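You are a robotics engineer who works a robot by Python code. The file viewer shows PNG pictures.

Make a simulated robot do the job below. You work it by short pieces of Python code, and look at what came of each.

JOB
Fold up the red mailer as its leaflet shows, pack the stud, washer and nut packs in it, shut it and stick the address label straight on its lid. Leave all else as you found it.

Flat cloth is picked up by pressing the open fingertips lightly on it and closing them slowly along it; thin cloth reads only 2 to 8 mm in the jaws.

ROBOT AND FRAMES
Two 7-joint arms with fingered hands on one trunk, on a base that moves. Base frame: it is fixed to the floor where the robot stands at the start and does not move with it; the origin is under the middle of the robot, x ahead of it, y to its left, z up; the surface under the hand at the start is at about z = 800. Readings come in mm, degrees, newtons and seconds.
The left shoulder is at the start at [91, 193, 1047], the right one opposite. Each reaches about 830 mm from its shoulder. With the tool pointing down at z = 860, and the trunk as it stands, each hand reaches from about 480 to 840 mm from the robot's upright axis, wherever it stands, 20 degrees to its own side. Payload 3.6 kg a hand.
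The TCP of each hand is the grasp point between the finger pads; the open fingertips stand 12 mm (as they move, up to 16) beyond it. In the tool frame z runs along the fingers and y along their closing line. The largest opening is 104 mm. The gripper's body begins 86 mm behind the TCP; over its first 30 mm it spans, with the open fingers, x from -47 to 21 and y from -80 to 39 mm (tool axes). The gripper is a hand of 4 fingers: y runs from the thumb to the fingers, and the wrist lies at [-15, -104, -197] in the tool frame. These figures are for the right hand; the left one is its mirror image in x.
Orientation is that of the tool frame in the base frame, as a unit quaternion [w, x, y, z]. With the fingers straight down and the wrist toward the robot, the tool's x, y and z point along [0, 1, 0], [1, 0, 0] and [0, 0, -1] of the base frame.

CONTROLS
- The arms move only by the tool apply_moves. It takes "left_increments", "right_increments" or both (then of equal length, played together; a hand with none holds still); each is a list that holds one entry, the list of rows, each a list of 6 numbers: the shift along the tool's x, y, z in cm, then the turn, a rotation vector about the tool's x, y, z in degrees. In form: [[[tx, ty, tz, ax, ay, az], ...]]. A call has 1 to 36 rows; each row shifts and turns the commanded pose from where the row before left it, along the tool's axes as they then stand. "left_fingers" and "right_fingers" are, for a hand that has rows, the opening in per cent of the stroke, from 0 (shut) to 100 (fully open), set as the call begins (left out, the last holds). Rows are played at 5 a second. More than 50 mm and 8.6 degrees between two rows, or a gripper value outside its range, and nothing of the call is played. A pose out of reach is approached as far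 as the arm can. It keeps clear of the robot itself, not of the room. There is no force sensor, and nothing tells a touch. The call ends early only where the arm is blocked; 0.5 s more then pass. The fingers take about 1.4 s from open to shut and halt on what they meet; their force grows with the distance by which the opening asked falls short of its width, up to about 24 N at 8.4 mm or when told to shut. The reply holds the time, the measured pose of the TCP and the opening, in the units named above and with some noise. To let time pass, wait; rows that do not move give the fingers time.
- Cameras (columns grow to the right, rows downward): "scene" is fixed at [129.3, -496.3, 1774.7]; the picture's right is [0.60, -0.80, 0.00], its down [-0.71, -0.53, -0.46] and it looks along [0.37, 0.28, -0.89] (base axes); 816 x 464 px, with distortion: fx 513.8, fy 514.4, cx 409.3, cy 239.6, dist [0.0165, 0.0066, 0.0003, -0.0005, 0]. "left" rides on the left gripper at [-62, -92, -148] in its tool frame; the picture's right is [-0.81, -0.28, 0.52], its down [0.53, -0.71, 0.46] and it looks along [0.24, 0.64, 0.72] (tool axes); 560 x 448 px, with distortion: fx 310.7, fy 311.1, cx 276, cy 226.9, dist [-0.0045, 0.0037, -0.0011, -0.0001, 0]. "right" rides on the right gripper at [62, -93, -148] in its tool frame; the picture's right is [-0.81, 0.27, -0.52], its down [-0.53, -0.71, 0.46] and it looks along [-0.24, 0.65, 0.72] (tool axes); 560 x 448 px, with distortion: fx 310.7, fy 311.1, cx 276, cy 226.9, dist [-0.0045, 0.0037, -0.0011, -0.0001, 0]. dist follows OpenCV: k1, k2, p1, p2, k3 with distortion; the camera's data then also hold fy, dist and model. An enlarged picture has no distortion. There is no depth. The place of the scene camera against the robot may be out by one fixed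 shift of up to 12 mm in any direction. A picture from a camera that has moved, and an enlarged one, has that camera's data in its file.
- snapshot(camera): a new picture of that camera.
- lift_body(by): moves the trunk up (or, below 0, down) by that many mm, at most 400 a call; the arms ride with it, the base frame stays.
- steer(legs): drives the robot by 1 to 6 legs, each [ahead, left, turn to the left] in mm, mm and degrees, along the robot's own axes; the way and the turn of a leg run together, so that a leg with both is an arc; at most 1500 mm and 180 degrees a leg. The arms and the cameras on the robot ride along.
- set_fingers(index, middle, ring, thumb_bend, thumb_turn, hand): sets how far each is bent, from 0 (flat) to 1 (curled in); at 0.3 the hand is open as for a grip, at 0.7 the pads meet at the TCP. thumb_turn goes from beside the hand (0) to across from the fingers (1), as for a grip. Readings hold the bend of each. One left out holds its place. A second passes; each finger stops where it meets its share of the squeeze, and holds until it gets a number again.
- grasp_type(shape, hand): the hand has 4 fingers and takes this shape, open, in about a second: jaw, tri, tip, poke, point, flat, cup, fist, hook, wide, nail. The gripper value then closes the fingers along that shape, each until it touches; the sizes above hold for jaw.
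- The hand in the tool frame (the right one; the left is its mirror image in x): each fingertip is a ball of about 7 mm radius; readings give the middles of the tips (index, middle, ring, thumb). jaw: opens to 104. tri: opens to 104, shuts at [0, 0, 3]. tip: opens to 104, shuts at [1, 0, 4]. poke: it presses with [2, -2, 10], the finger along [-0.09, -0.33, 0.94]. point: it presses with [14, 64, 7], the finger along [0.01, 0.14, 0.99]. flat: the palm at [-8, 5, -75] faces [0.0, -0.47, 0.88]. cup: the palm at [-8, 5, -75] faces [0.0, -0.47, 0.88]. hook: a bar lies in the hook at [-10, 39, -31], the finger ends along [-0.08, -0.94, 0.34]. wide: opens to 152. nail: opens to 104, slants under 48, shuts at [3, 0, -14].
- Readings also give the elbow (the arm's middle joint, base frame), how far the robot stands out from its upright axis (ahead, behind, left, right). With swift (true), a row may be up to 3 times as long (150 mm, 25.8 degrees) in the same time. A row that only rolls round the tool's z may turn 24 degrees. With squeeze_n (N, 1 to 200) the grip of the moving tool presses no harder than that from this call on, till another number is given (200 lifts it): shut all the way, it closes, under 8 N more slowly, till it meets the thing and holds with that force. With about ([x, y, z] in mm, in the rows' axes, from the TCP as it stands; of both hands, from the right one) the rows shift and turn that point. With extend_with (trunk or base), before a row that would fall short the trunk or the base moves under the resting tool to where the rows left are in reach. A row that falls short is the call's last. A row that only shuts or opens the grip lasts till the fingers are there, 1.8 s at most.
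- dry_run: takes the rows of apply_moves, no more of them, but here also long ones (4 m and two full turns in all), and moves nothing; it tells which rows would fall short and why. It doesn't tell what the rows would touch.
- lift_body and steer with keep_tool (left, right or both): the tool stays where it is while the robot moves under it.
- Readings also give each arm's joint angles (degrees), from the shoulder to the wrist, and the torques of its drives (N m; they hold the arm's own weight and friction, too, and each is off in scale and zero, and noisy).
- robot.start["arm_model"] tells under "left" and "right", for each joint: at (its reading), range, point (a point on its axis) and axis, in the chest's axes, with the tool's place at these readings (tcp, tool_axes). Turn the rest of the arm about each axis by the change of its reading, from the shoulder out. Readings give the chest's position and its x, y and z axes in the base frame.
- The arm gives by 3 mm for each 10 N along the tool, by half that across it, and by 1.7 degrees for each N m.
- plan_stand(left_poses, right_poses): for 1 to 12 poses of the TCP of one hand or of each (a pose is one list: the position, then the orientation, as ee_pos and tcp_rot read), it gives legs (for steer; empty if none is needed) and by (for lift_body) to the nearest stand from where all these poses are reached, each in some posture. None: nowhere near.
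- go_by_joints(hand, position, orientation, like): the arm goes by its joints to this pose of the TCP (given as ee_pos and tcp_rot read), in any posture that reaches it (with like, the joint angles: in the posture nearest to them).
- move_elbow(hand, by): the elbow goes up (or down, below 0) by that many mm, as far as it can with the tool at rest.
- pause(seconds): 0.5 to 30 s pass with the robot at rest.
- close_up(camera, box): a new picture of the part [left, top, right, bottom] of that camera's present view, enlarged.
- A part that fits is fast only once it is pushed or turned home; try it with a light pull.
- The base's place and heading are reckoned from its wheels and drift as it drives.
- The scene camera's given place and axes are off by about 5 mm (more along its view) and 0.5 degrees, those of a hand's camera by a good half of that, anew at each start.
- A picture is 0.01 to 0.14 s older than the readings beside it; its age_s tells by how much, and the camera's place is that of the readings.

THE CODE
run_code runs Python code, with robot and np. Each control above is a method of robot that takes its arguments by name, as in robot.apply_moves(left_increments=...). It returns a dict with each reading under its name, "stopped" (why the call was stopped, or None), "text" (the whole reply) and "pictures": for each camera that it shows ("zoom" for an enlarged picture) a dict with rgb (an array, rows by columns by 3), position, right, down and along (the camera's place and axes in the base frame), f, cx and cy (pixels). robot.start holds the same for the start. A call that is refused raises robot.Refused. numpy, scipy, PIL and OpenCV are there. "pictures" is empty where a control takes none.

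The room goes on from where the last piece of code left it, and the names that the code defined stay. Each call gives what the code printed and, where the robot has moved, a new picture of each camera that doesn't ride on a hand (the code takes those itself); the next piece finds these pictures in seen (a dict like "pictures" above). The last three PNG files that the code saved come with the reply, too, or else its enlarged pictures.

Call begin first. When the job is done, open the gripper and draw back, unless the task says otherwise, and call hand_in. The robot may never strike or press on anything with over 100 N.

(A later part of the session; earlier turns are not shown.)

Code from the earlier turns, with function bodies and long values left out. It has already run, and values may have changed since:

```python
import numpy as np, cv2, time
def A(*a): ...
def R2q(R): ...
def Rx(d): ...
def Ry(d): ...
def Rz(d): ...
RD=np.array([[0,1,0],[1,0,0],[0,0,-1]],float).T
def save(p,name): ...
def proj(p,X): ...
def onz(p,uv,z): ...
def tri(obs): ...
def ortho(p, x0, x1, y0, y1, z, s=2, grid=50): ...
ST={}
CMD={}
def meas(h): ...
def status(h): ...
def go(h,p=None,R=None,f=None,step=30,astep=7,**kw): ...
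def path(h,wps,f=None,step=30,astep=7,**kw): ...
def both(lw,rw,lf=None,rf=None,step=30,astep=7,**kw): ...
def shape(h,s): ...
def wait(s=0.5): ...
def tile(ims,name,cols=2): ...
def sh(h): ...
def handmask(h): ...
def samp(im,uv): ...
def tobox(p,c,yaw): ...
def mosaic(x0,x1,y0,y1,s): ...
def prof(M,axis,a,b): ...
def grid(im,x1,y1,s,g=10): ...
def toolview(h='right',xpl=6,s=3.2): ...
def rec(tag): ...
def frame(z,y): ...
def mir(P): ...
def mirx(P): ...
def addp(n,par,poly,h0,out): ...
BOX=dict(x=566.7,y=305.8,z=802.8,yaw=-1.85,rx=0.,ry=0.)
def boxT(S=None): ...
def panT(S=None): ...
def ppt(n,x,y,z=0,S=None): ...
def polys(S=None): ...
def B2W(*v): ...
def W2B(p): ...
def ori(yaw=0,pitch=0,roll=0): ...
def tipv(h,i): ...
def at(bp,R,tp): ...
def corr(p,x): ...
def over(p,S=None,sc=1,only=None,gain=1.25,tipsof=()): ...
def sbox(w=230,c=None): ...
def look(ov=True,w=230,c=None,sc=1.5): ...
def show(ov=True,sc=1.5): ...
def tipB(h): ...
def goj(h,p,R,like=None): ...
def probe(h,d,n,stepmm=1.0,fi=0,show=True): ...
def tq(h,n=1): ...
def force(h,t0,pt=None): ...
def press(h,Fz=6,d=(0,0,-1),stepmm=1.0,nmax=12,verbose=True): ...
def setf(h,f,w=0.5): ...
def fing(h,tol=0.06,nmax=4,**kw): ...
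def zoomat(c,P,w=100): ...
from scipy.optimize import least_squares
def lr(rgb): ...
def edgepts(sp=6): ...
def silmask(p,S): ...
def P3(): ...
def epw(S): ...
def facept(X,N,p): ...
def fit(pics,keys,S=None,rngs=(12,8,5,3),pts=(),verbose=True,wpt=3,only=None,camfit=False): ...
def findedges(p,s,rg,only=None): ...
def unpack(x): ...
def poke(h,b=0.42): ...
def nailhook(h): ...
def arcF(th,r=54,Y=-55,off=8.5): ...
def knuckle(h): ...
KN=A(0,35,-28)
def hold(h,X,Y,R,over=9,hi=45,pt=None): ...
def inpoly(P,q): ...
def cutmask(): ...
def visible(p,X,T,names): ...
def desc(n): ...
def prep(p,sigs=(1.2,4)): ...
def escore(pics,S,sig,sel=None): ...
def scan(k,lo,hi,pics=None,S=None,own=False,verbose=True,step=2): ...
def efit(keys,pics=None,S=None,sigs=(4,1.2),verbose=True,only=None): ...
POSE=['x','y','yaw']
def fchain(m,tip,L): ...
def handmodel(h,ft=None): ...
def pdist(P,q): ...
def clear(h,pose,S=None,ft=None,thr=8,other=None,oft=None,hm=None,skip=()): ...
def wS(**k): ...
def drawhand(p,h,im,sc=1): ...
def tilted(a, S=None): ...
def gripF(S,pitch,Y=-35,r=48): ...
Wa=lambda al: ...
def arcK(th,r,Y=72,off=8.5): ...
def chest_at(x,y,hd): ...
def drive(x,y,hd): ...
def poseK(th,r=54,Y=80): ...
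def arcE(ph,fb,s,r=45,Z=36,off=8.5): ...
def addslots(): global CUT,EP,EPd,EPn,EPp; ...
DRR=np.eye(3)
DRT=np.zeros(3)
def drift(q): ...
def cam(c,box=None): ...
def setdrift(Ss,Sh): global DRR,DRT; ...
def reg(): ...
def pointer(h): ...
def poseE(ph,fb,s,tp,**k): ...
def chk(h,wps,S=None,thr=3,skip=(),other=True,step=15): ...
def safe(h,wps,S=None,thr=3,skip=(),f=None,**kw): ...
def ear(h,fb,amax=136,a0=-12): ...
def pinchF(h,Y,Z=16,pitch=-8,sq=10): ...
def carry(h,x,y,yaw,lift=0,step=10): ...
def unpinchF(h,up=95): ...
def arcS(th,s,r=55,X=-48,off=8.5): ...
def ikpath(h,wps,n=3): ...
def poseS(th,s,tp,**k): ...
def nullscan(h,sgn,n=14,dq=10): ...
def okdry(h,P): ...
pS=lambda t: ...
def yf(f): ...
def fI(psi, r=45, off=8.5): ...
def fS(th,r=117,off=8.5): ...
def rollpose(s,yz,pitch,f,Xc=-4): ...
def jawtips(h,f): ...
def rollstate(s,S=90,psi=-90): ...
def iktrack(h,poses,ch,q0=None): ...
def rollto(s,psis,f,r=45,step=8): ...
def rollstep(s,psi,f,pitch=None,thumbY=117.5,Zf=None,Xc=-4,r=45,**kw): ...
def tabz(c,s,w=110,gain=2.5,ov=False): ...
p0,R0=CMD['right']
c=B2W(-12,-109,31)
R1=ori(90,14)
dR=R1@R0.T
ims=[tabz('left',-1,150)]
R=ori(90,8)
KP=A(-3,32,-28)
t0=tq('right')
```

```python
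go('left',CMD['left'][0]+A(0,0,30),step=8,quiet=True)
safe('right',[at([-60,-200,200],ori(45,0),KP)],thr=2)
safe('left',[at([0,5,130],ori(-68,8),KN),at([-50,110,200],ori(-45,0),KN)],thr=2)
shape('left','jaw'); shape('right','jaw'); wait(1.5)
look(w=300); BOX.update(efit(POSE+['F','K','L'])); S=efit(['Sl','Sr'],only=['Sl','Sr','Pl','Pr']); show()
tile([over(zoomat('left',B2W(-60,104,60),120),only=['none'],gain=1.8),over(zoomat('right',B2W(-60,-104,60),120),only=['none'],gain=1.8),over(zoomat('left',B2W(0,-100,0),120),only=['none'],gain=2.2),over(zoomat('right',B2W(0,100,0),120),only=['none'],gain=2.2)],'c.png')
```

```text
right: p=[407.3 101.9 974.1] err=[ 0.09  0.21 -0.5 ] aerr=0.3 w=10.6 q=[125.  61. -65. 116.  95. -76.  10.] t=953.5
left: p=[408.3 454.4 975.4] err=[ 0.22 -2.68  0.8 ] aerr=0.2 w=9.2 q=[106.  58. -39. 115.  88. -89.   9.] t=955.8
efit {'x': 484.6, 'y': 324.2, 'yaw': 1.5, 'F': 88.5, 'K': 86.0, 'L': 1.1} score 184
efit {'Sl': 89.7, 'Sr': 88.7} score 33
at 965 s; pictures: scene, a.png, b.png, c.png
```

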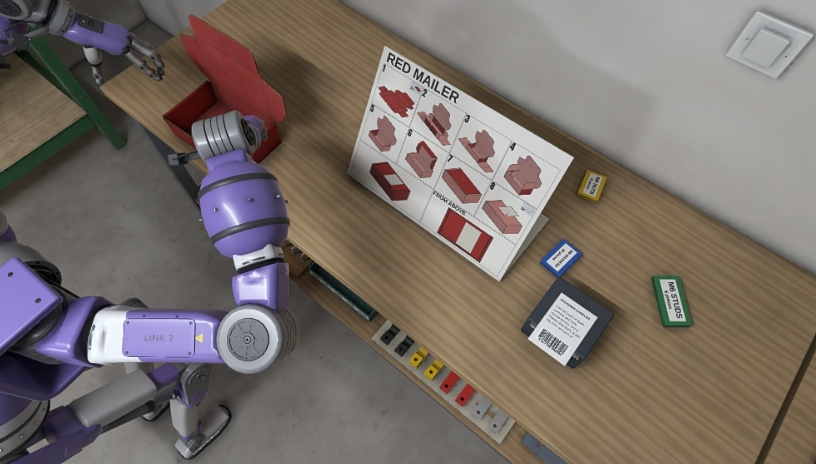

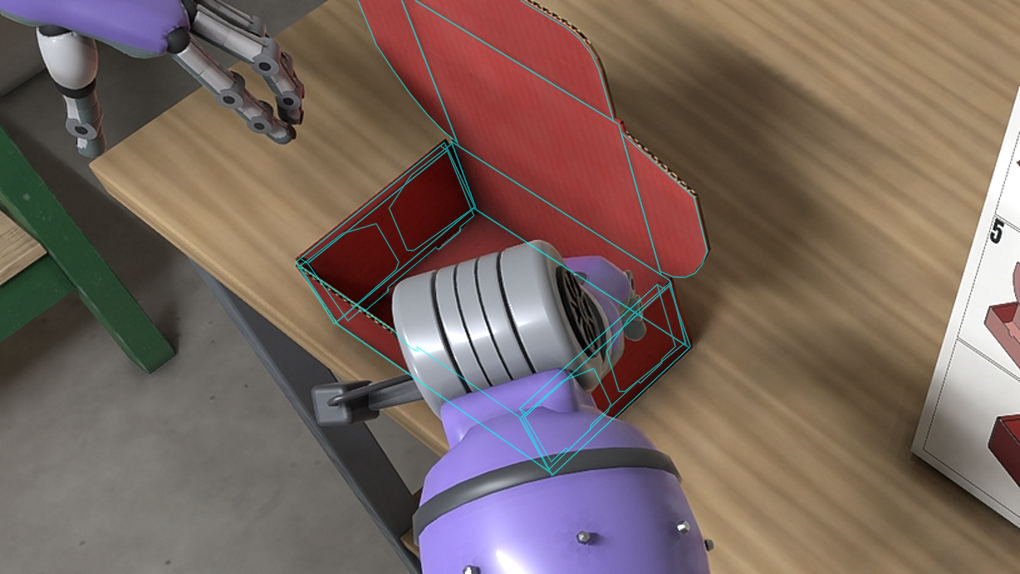

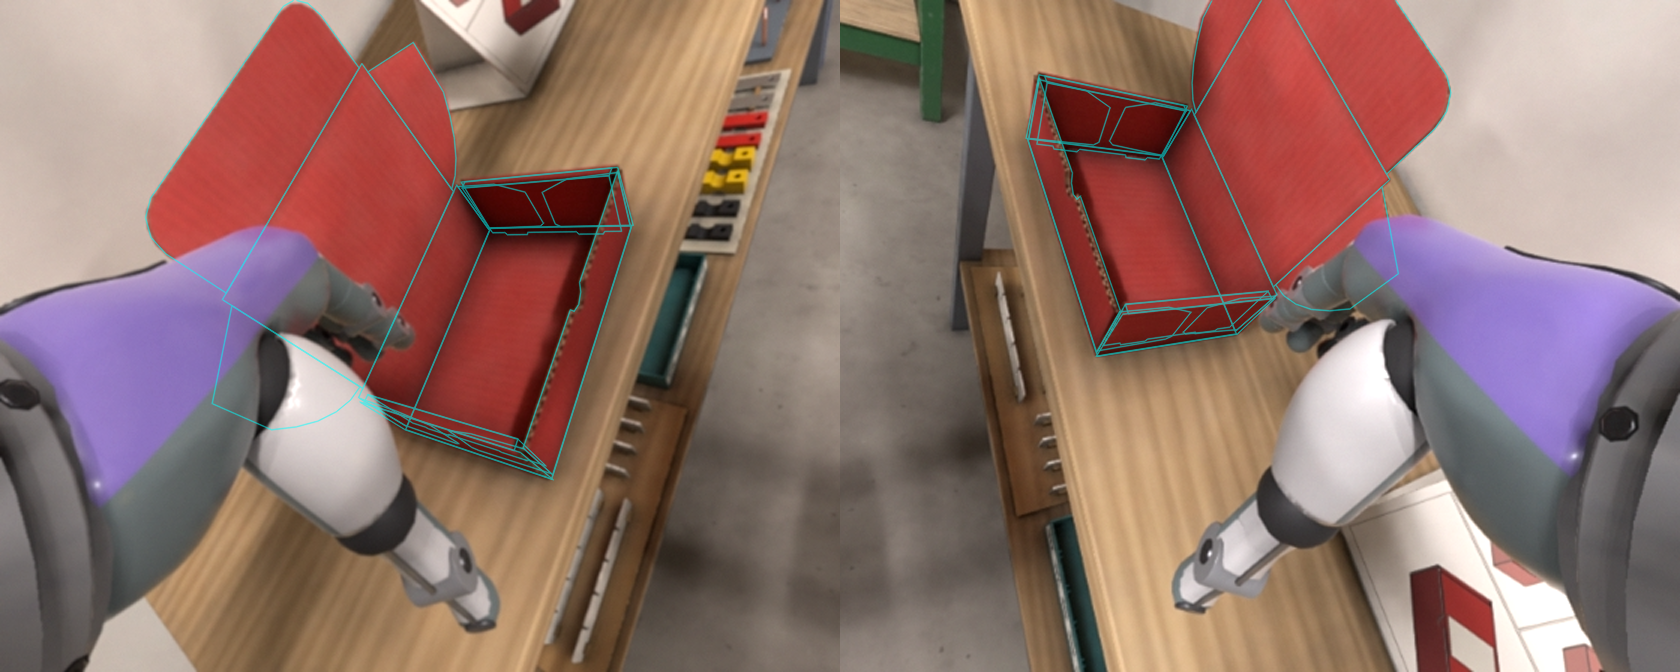

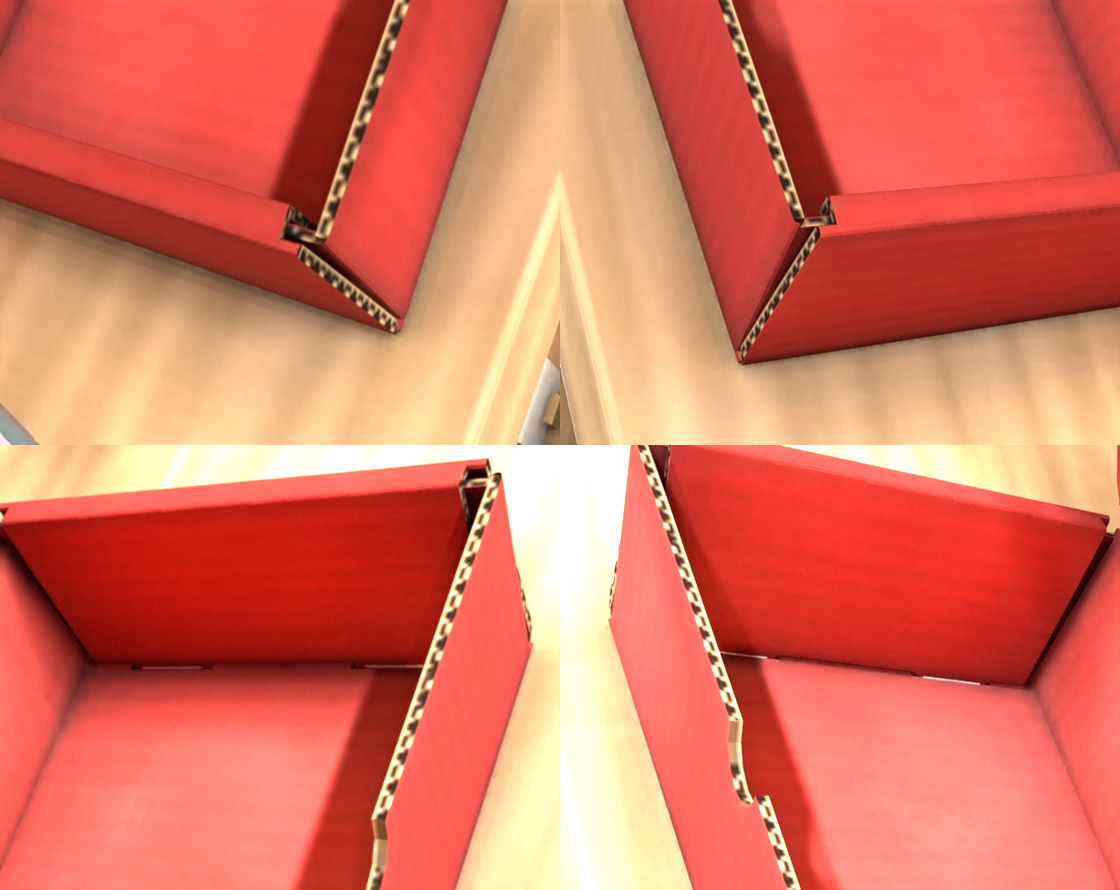

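```python
save(over(cam('scene',[350,110,570,290]),only=['none'],gain=1,sc=1.6),'a.png')
PK=cam('scene',[500,150,720,380]); save(over(PK,only=['none'],gain=1,sc=2),'b.png'); print(PK['rgb'].shape)
p=cam('scene',[490,140,816,400]); save(ortho(p,450,1000,-800,-340,815,s=2),'c.png')
```

```text
(459, 816, 3)
at 969 s; pictures: a.png, b.png, c.png
```

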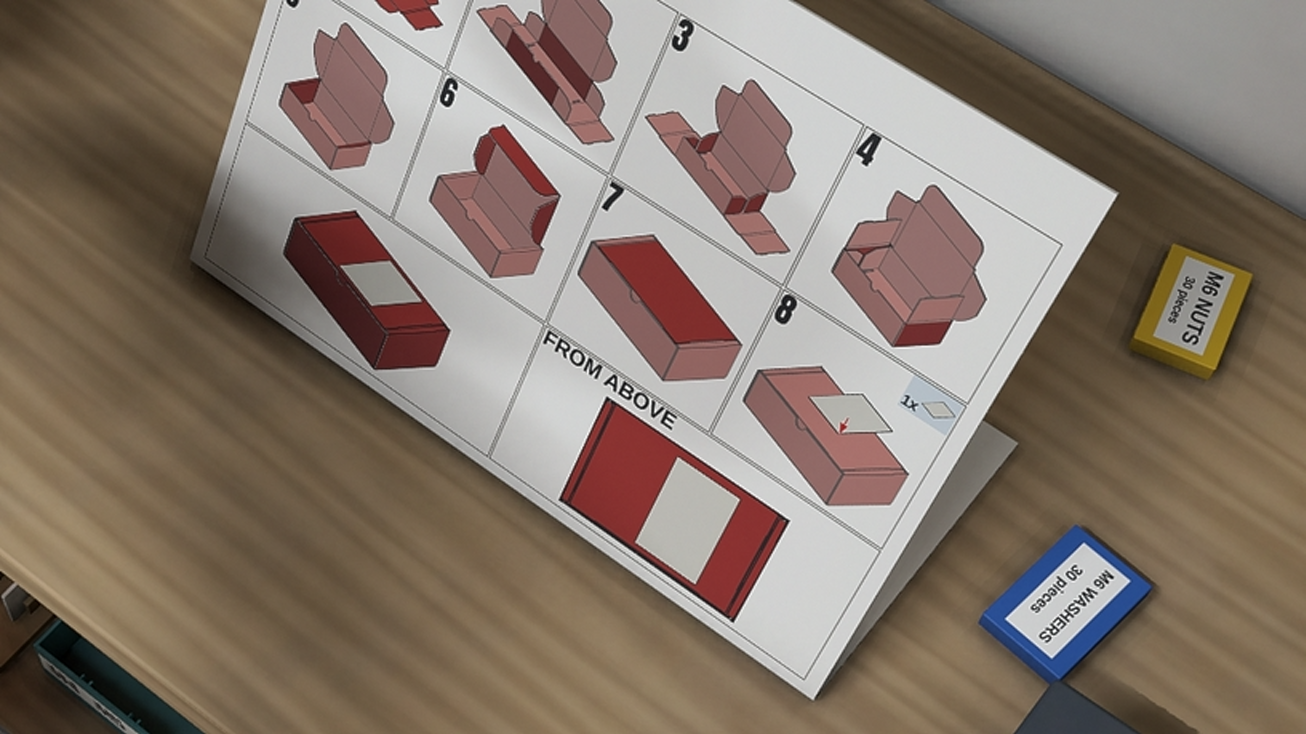

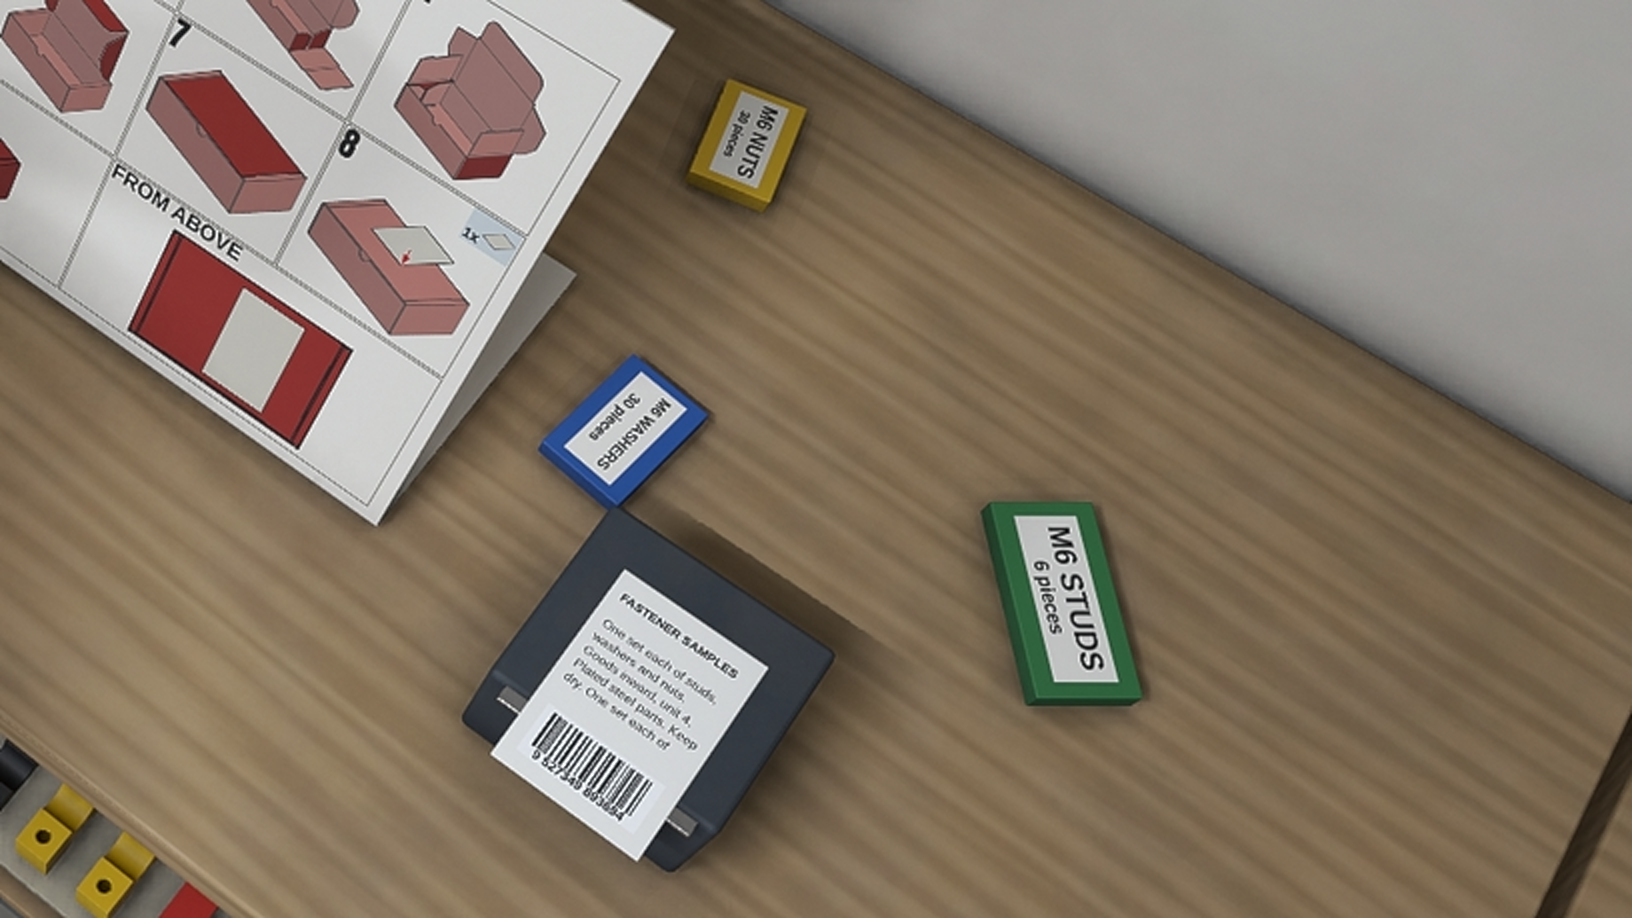

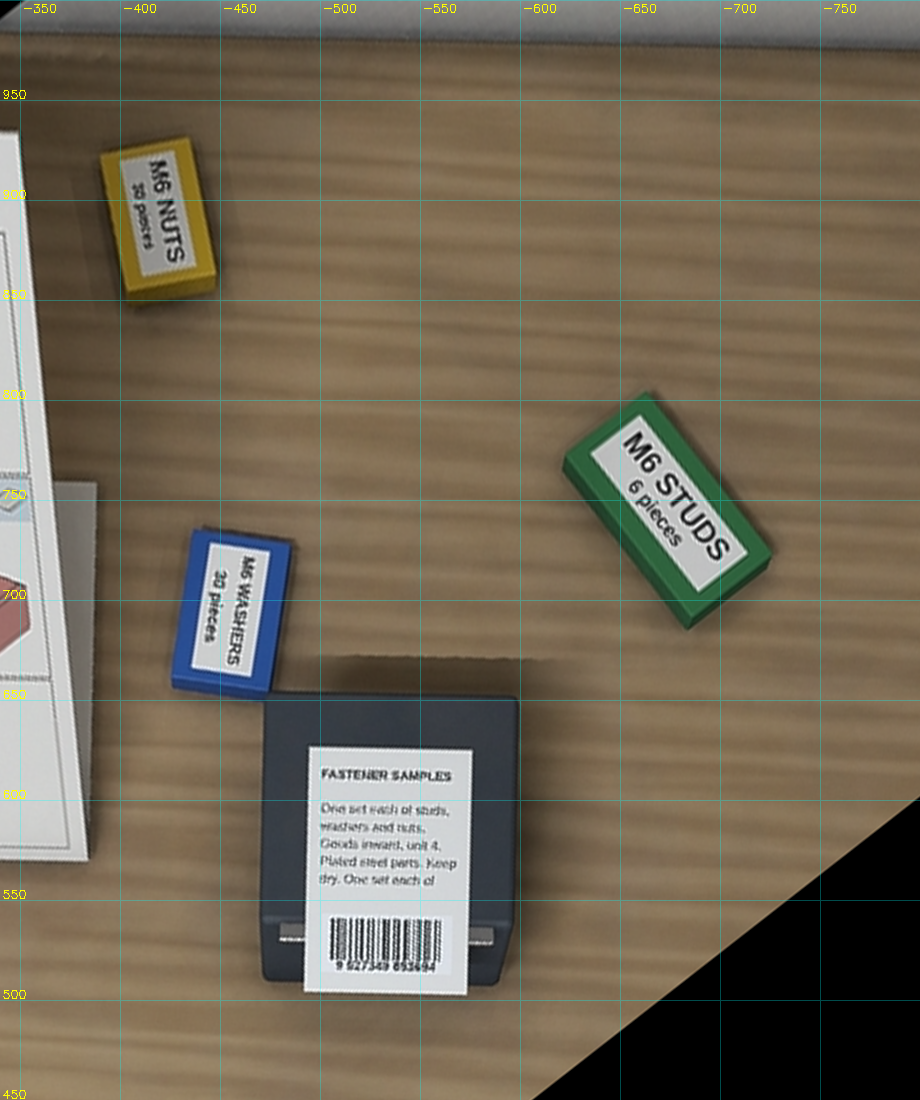

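```python
p=cam('scene'); print('foot',onz(p,(228,412),30),onz(p,(180,452),30),'knee',[onz(p,(205,358),z).round() for z in (300,400,500)])
BOXA=dict(BOX)
def oW(yaw=0,pitch=0,roll=0): return Rz(yaw)@Ry(pitch)@Rx(roll)@RD
both([(A(410,470,1010),oW(-25,0))],[(A(410,60,1010),oW(25,0))])
drive(-60,-430,0)
look(ov=False,w=330,c=A(700,-550,810))
for h in('left','right'): status(h)
```

```text
foot [  0.27 142.17  30.  ] [-172.4   170.72   30.  ] knee [array([ 83., 207., 300.]), array([ 86., 160., 400.]), array([ 90., 113., 500.])]
left: p=[ 410.   468.1 1010.6] err=[ 0.  -1.9  0.6] aerr=0.2 w=103.2 q=[114.  57. -41. 117.  82. -96.  28.] t=972.5
right: p=[ 410.7   61.6 1011.4] err=[0.7 1.6 1.4] aerr=0.4 w=96.7 q=[132.  64. -65. 117.  89. -84.  29.] t=972.5
drive None [] [-59.4, -440.3, 0.7] [578.0, 289.0, 522.0, 535.0]
left: p=[ 439.3 -230.4 1011. ] err=[0. 0. 0.] aerr=0.0 w=103.2 q=[114.  57. -41. 117.  82. -95.  28.] t=979.0
right: p=[ 443.2 -636.1 1010.6] err=[0. 0. 0.] aerr=0.0 w=96.7 q=[132.  64. -65. 117.  89. -84.  29.] t=979.0
at 980 s; pictures: scene, a.png, b.png
```

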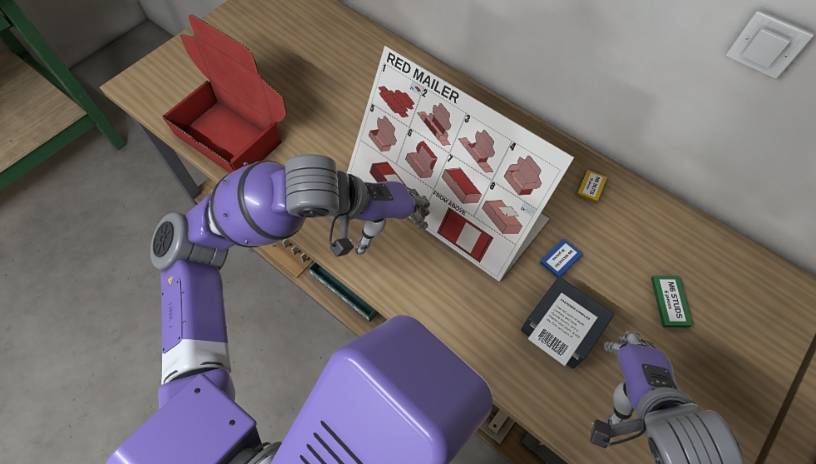

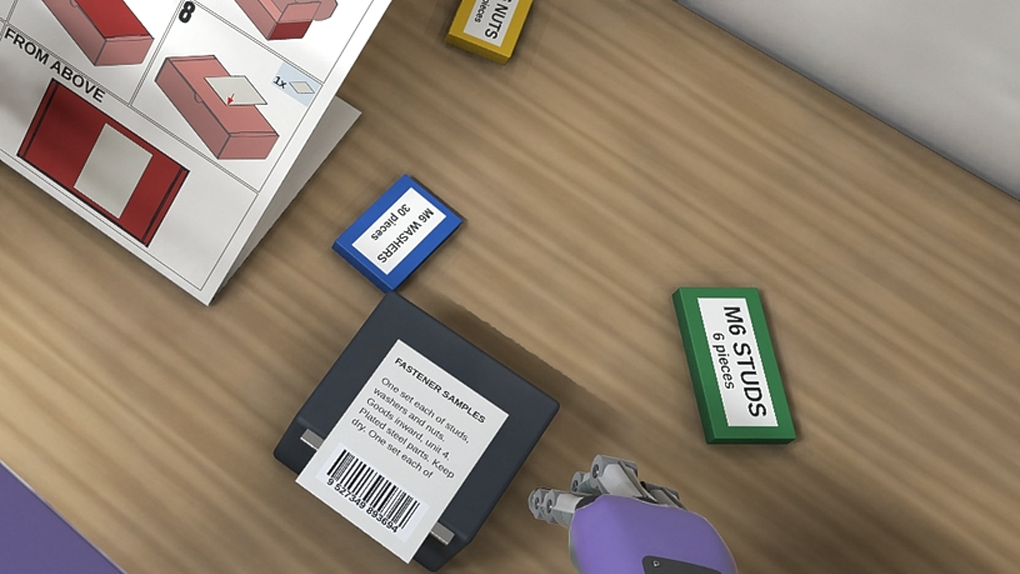

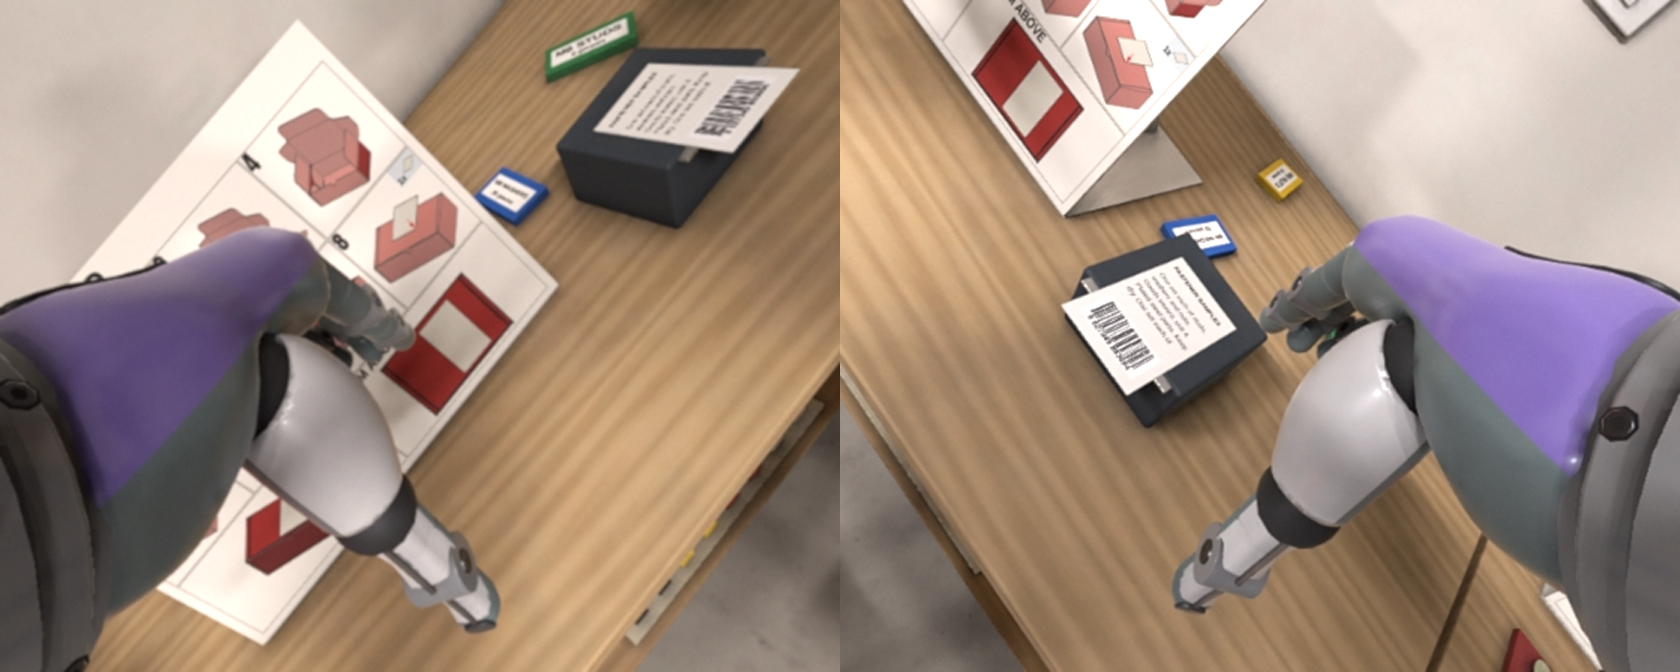

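```python
ZL=cam('left',[300,0,550,200]); ZR=cam('right',[120,90,370,290]); ZS=cam('scene',[490,150,720,390])
print(ZL['rgb'].shape,ZR['rgb'].shape,ZS['rgb'].shape)
save(over(ZL,only=['none'],gain=1.1,sc=2.5),'a.png'); save(over(ZR,only=['none'],gain=1.1,sc=2.5),'b.png')
```

```text
(445, 560, 3) (445, 560, 3) (459, 816, 3)
at 983 s; pictures: a.png, b.png
```

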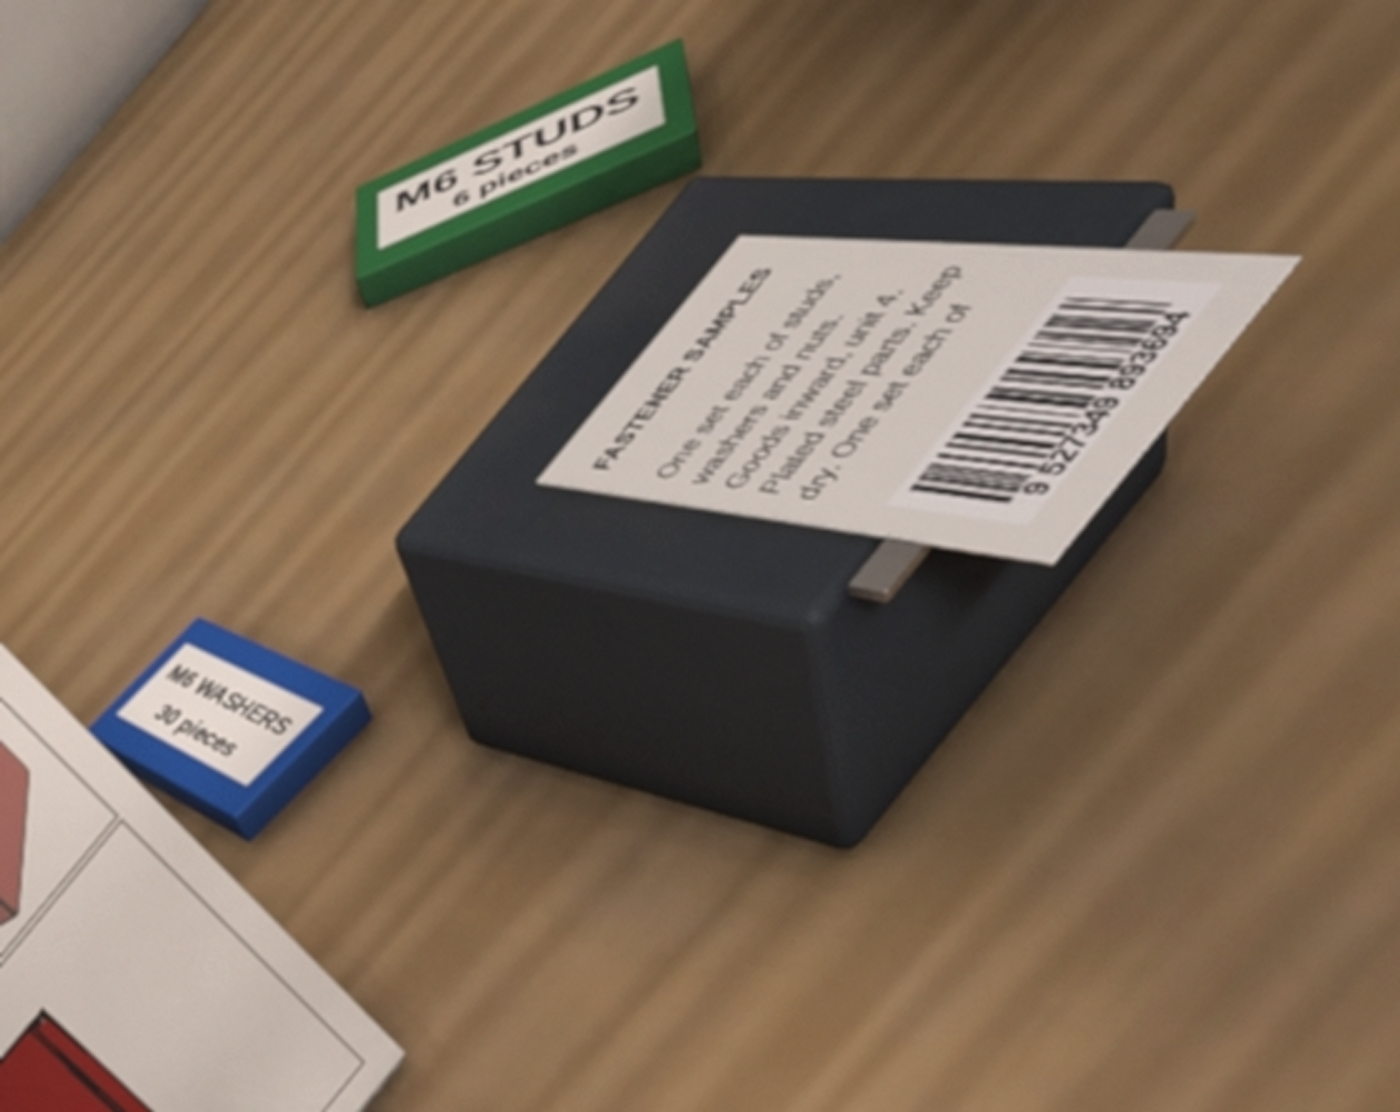

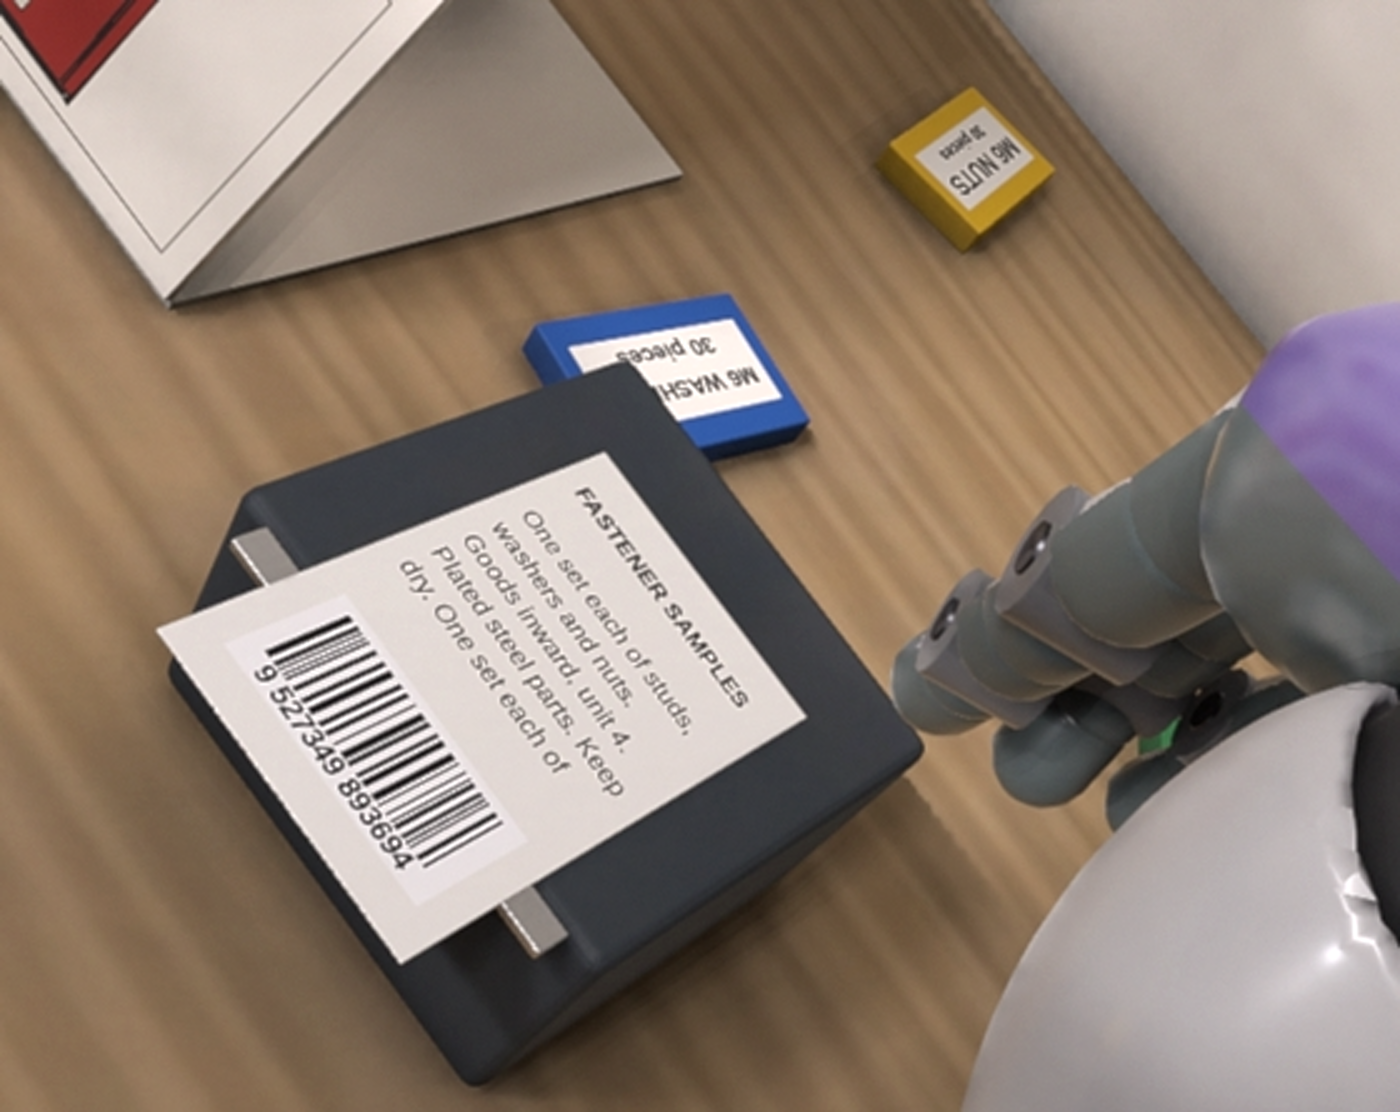

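```python
u=lambda x,y,s=2.5: ((x+0.5)/s-0.5,(y+0.5)/s-0.5)
prs={'FL':((537,483),(606,452)),'FR':((740,236),(806,716)),'NR':((1301,257),(400,963)),'NL':((1055,565),(157,630)),
 'bTL':((187,643),(781,399)),'bBL':((117,715),(733,320)),'bBR':((248,786),(569,346)),'leaf':((403,1053),(172,305)),'barL':((851,586),(260,529)),'barL2':((886,592),(230,540))}
TP={}
for k,(a,b) in prs.items():
    X,r=tri([(ZL,u(*a)),(ZR,u(*b))]); TP[k]=X; print(k,X.round(1),r.round(2))
print('len',[np.linalg.norm(TP[a]-TP[b]).round(1) for a,b in(('FL','FR'),('NL','NR'),('FL','NL'),('FR','NR'))])
for k,uv in {'dNLb':(848,850),'dFLb':(472,742),'gNLb':(368,306),'gNRb':(702,165),'blueNLb':(250,840),'blueNRb':(372,716)}.items(): print(k,onz(ZL,u(*uv),800.5).round(1))
for k,uv in {'dNRb':(475,1085),'foot':(682,177),'yNRb':(962,250),'yNLb':(878,162)}.items(): print(k,onz(ZR,u(*uv),800.5).round(1))
def quad(p,pred,near):
    m=pred(p['rgb'].astype(float)).astype(np.uint8); cs,_=cv2.findContours(m,cv2.RETR_EXTERNAL,cv2.CHAIN_APPROX_NONE)
    c=min((c for c in cs if cv2.contourArea(c)>60),key=lambda c:np.linalg.norm(c[:,0].mean(0)-near)); return c[:,0].astype(float)
white=lambda a:(a.min(-1)>150)&(a.max(-1)-a.min(-1)<40)
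def rect(p,c,z):
    P=onz(p,c,z)[:,:2].astype(np.float32); (cx,cy),(w,h),a=cv2.minAreaRect(P)
    if w<h: w,h,a=h,w,a+90
    return A(cx,cy,w,h,(a+90)%180-90)
ZS=cam('scene',[440,150,720,390])
c=quad(ZS,white,proj(ZS,sum(TP[k] for k in('FL','FR','NL','NR'))/4)); print('label by scene',rect(ZS,c,TP['FL'][2]))
save(over(ZS,only=['none'],gain=1,sc=1.5),'a.png')
```

```text
FL [ 593.2 -502.7  874.6] [1.05 1.05]
FR [ 592.1 -578.7  874.6] [0.87 0.87]
NR [ 477.9 -576.7  874.1] [0.37 0.37]
NL [ 478.7 -500.6  874.2] [0.66 0.66]
bTL [ 723.3 -482.9  810.7] [0.57 0.57]
bBL [ 728.4 -453.1  810.3] [0.95 0.95]
bBR [ 664.9 -443.6  811.2] [1.14 1.14]
leaf [ 572.8 -392.4  802.4] [0.58 0.58]
barL [ 509.9 -489.1  873.6] [0.17 0.17]
barL2 [ 502.9 -489.   873.7] [0.26 0.26]
len [np.float64(76.0), np.float64(76.1), np.float64(114.5), np.float64(114.3)]
dNLb [ 513.  -480.5  800.5]
dFLb [ 618.6 -482.1  800.5]
gNLb [ 770.8 -629.7  800.5]
gNRb [ 689.8 -692.4  800.5]
blueNLb [ 659.5 -433.4  800.5]
blueNRb [ 653.  -481.7  800.5]
dNRb [ 512.6 -598.5  800.5]
foot [ 765.  -394.6  800.5]
yNRb [ 864.5 -453.7  800.5]
yNLb [ 857.7 -410.   800.5]
label by scene [ 538.28 -530.84  114.21   76.46   -1.15]
at 985 s; pictures: a.png
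```

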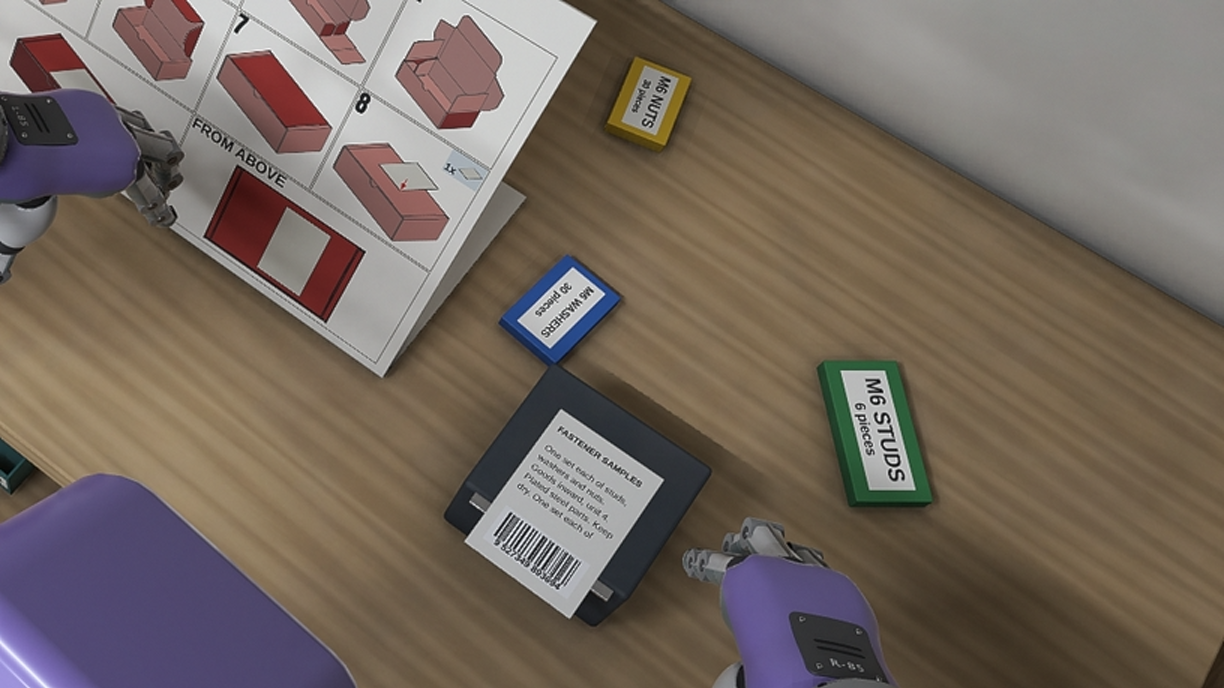

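```python
LAB=dict(x=535.5,y=-539.7,yaw=-1.0,z=874.4)
def setdrift(Ss,Sh):
    global DRR,DRT
    R=Rz(Sh['yaw']-Ss['yaw']); t=A(Sh['x'],Sh['y'],0)-R@A(Ss['x'],Ss['y'],0)
    DRR=R@DRR; DRT=R@DRT+t
setdrift(dict(x=538.28,y=-530.84,yaw=-1.15),LAB)
COL={'g':lambda a:(a[...,1]>a[...,0]*1.25+4)&(a[...,1]>a[...,2]*1.15),
     'b':lambda a:(a[...,2]>a[...,0]*1.5+10)&(a[...,2]>a[...,1]*1.25)&(a[...,1]>a[...,0]*1.15),
     'y':lambda a:(a[...,2]<a[...,1]*0.38)&(a[...,1]>a[...,0]*0.66)&(a[...,0]>50)}
def corners(v,z0=800.5):
    x,y,yw,L,W,H=v; return A([[sx*L/2,sy*W/2,z] for sx in(-1,1) for sy in(-1,1) for z in(0,H)])@Rz(yw).T+A(x,y,z0)
DIRS=np.c_[np.cos(np.radians(np.arange(0,360,10))),np.sin(np.radians(np.arange(0,360,10)))]
def hullof(p,k,near):
    m=COL[k](cv2.GaussianBlur(p['rgb'],(0,0),0.7).astype(float)).astype(np.uint8); m=cv2.morphologyEx(m,cv2.MORPH_OPEN,np.ones((2,2),np.uint8))
    cs,_=cv2.findContours(m,cv2.RETR_EXTERNAL,cv2.CHAIN_APPROX_NONE); cs=[c for c in cs if cv2.contourArea(cv2.convexHull(c))>60]
    return min(cs,key=lambda c:np.linalg.norm(c[:,0].mean(0)-near))[:,0].astype(float)
def fitpack(k,pics,v0,free=range(6),z0=800.5):
    v0=A(v0); free=list(free); H=[(p,(hullof(p,k,proj(p,A(v0[0],v0[1],z0+5)))@DIRS.T).max(0)+0.3) for p in pics]
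    def mk(x): v=v0.copy(); v[free]=x; return v
    def res(x):
        C=corners(mk(x),z0); return np.concatenate([((proj(p,C)@DIRS.T).max(0)-s)*np.linalg.norm(C[0]-p['position'])/p['f'] for p,s in H])
    r=least_squares(res,v0[free],loss='cauchy',f_scale=0.8); v=mk(r.x); print(k,v.round(1),'med %.2f'%np.median(np.abs(r.fun))); return v
PKS={'g':A(745,-690,36,105,52,12),'b':A(695,-463,-8,76,49,11),'y':A(893,-428,9,68,45,16)}
PKS['g']=fitpack('g',[zoomat('scene',A(745,-690,805),136),ZL],PKS['g'])
PKS['b']=fitpack('b',[zoomat('scene',A(695,-463,805),136),ZL],PKS['b'])
PKS['y']=fitpack('y',[zoomat('scene',A(893,-428,805),136),ZR],PKS['y'])
```

```text
g [ 749.3 -684.4   37.7  102.5   54.8    5.8] med 0.58
b [ 696.4 -464.1   -8.7   77.7   49.     4.1] med 0.43
y [ 894.  -427.2   11.1   70.3   44.7    8.2] med 0.34
at 988 s; pictures: 1583_zoom.png, 1585_zoom.png, 1587_zoom.png
```

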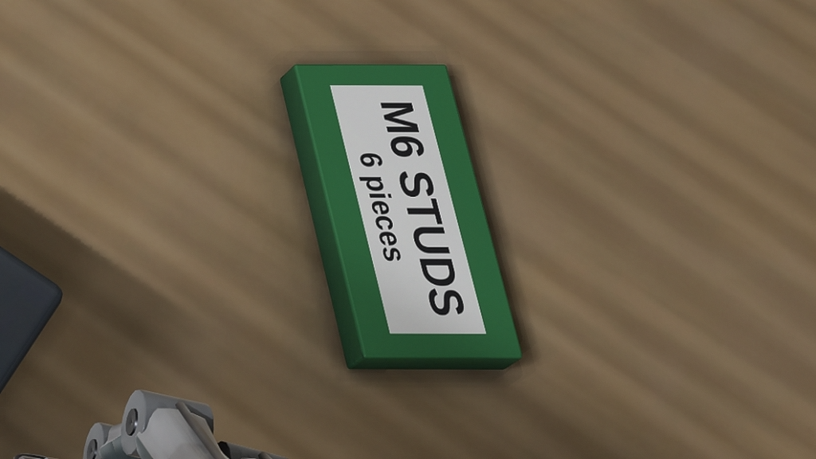

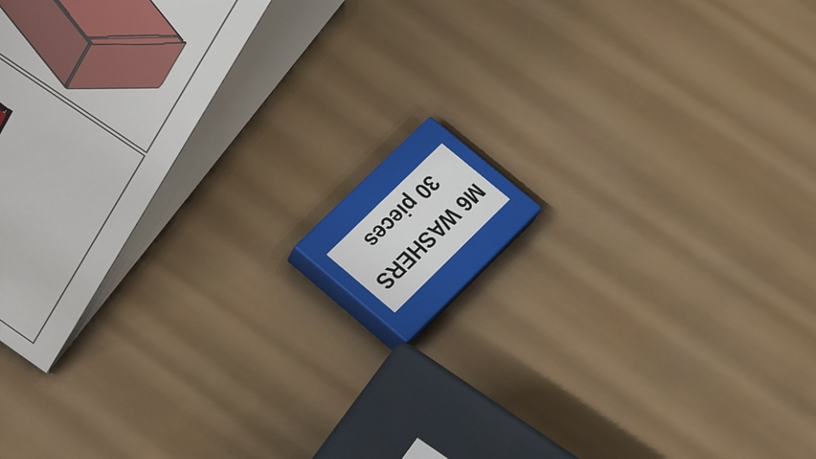

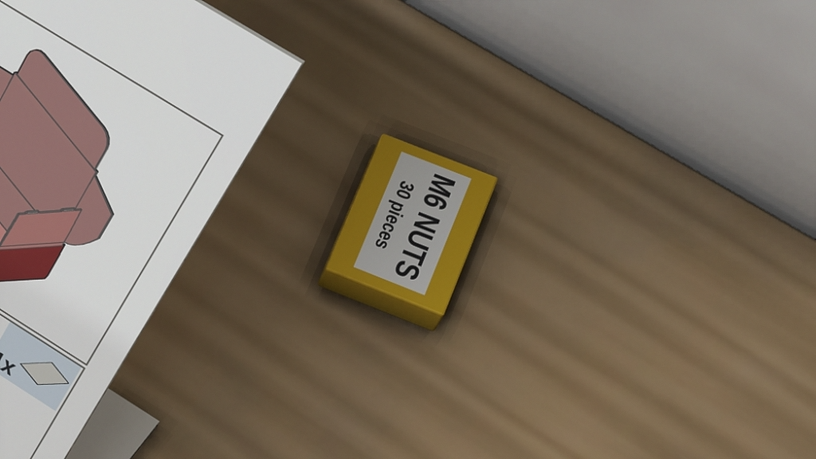

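```python
def vh(p,b,t):
    B=onz(p,u(*b),800.5); hs=np.arange(0,40,0.2); e=np.linalg.norm(proj(p,B+np.outer(hs,[0,0,1]))-A(u(*t)),axis=1); return hs[e.argmin()],e.min().round(1)
print('g',vh(ZL,(368,306),(358,277)),vh(ZL,(702,165),(696,133)),'b',vh(ZL,(372,716),(361,690)),vh(ZL,(250,840),(240,815)),'y',vh(ZR,(962,250),(977,232)),vh(ZR,(878,162),(891,145)))
for k,H,pp in (('g',12,ZL),('b',10.5,ZL),('y',15,ZR)):
    v=PKS[k].copy(); v[5]=H; PKS[k]=fitpack(k,[zoomat('scene',A(v[0],v[1],805),136),pp],v,free=range(5))
def pl(p,R): return [float(x) for x in p]+R2q(R)
def ps(l=None,r=None):
    kw={}
    if l: kw['left_poses']=[pl(*x) for x in l]
    if r: kw['right_poses']=[pl(*x) for x in r]
    t=robot.plan_stand(**kw); print(t['text'][:300]); return t
ps(r=[(A(894,-427,812),oW(101,0))]); ps(r=[(A(894,-427,812),oW(11,0))]); ps(l=[(A(894,-427,812),oW(11,0))]); ps(r=[(A(749,-684,812),oW(38,0))]); ps(l=[(A(749,-684,812),oW(-52,0))]); ps(r=[(A(696,-464,812),oW(81,0))])
save(np.zeros((4,4,3),np.uint8),'a.png')
```

```text
g (np.float64(11.200000000000001), np.float64(0.2)) (np.float64(10.4), np.float64(0.1)) b (np.float64(10.4), np.float64(0.2)) (np.float64(10.200000000000001), np.float64(1.4)) y (np.float64(9.8), np.float64(0.1)) (np.float64(8.8), np.float64(0.2))
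g [ 747.6 -683.6   38.1  102.7   51.5   12. ] med 0.42
b [ 694.4 -464.2  -10.    74.7   47.6   10.5] med 0.43
y [ 889.1 -428.7   10.1   60.    43.9   15. ] med 0.93
legs: [[225.0, -75.0, 0.0], [0.0, 0.0, 60.0]]
by: -100.0
legs: [[300.0, 75.0, 0.0]]
by: 0.0
legs: [[300.0, -75.0, 0.0]]
by: 0.0
legs: [[150.0, -75.0, 0.0]]
by: -100.0
legs: [[225.0, -150.0, 0.0]]
by: 0.0
legs: [[225.0, 0.0, 0.0]]
by: 0.0
at 994 s; pictures: scene
```

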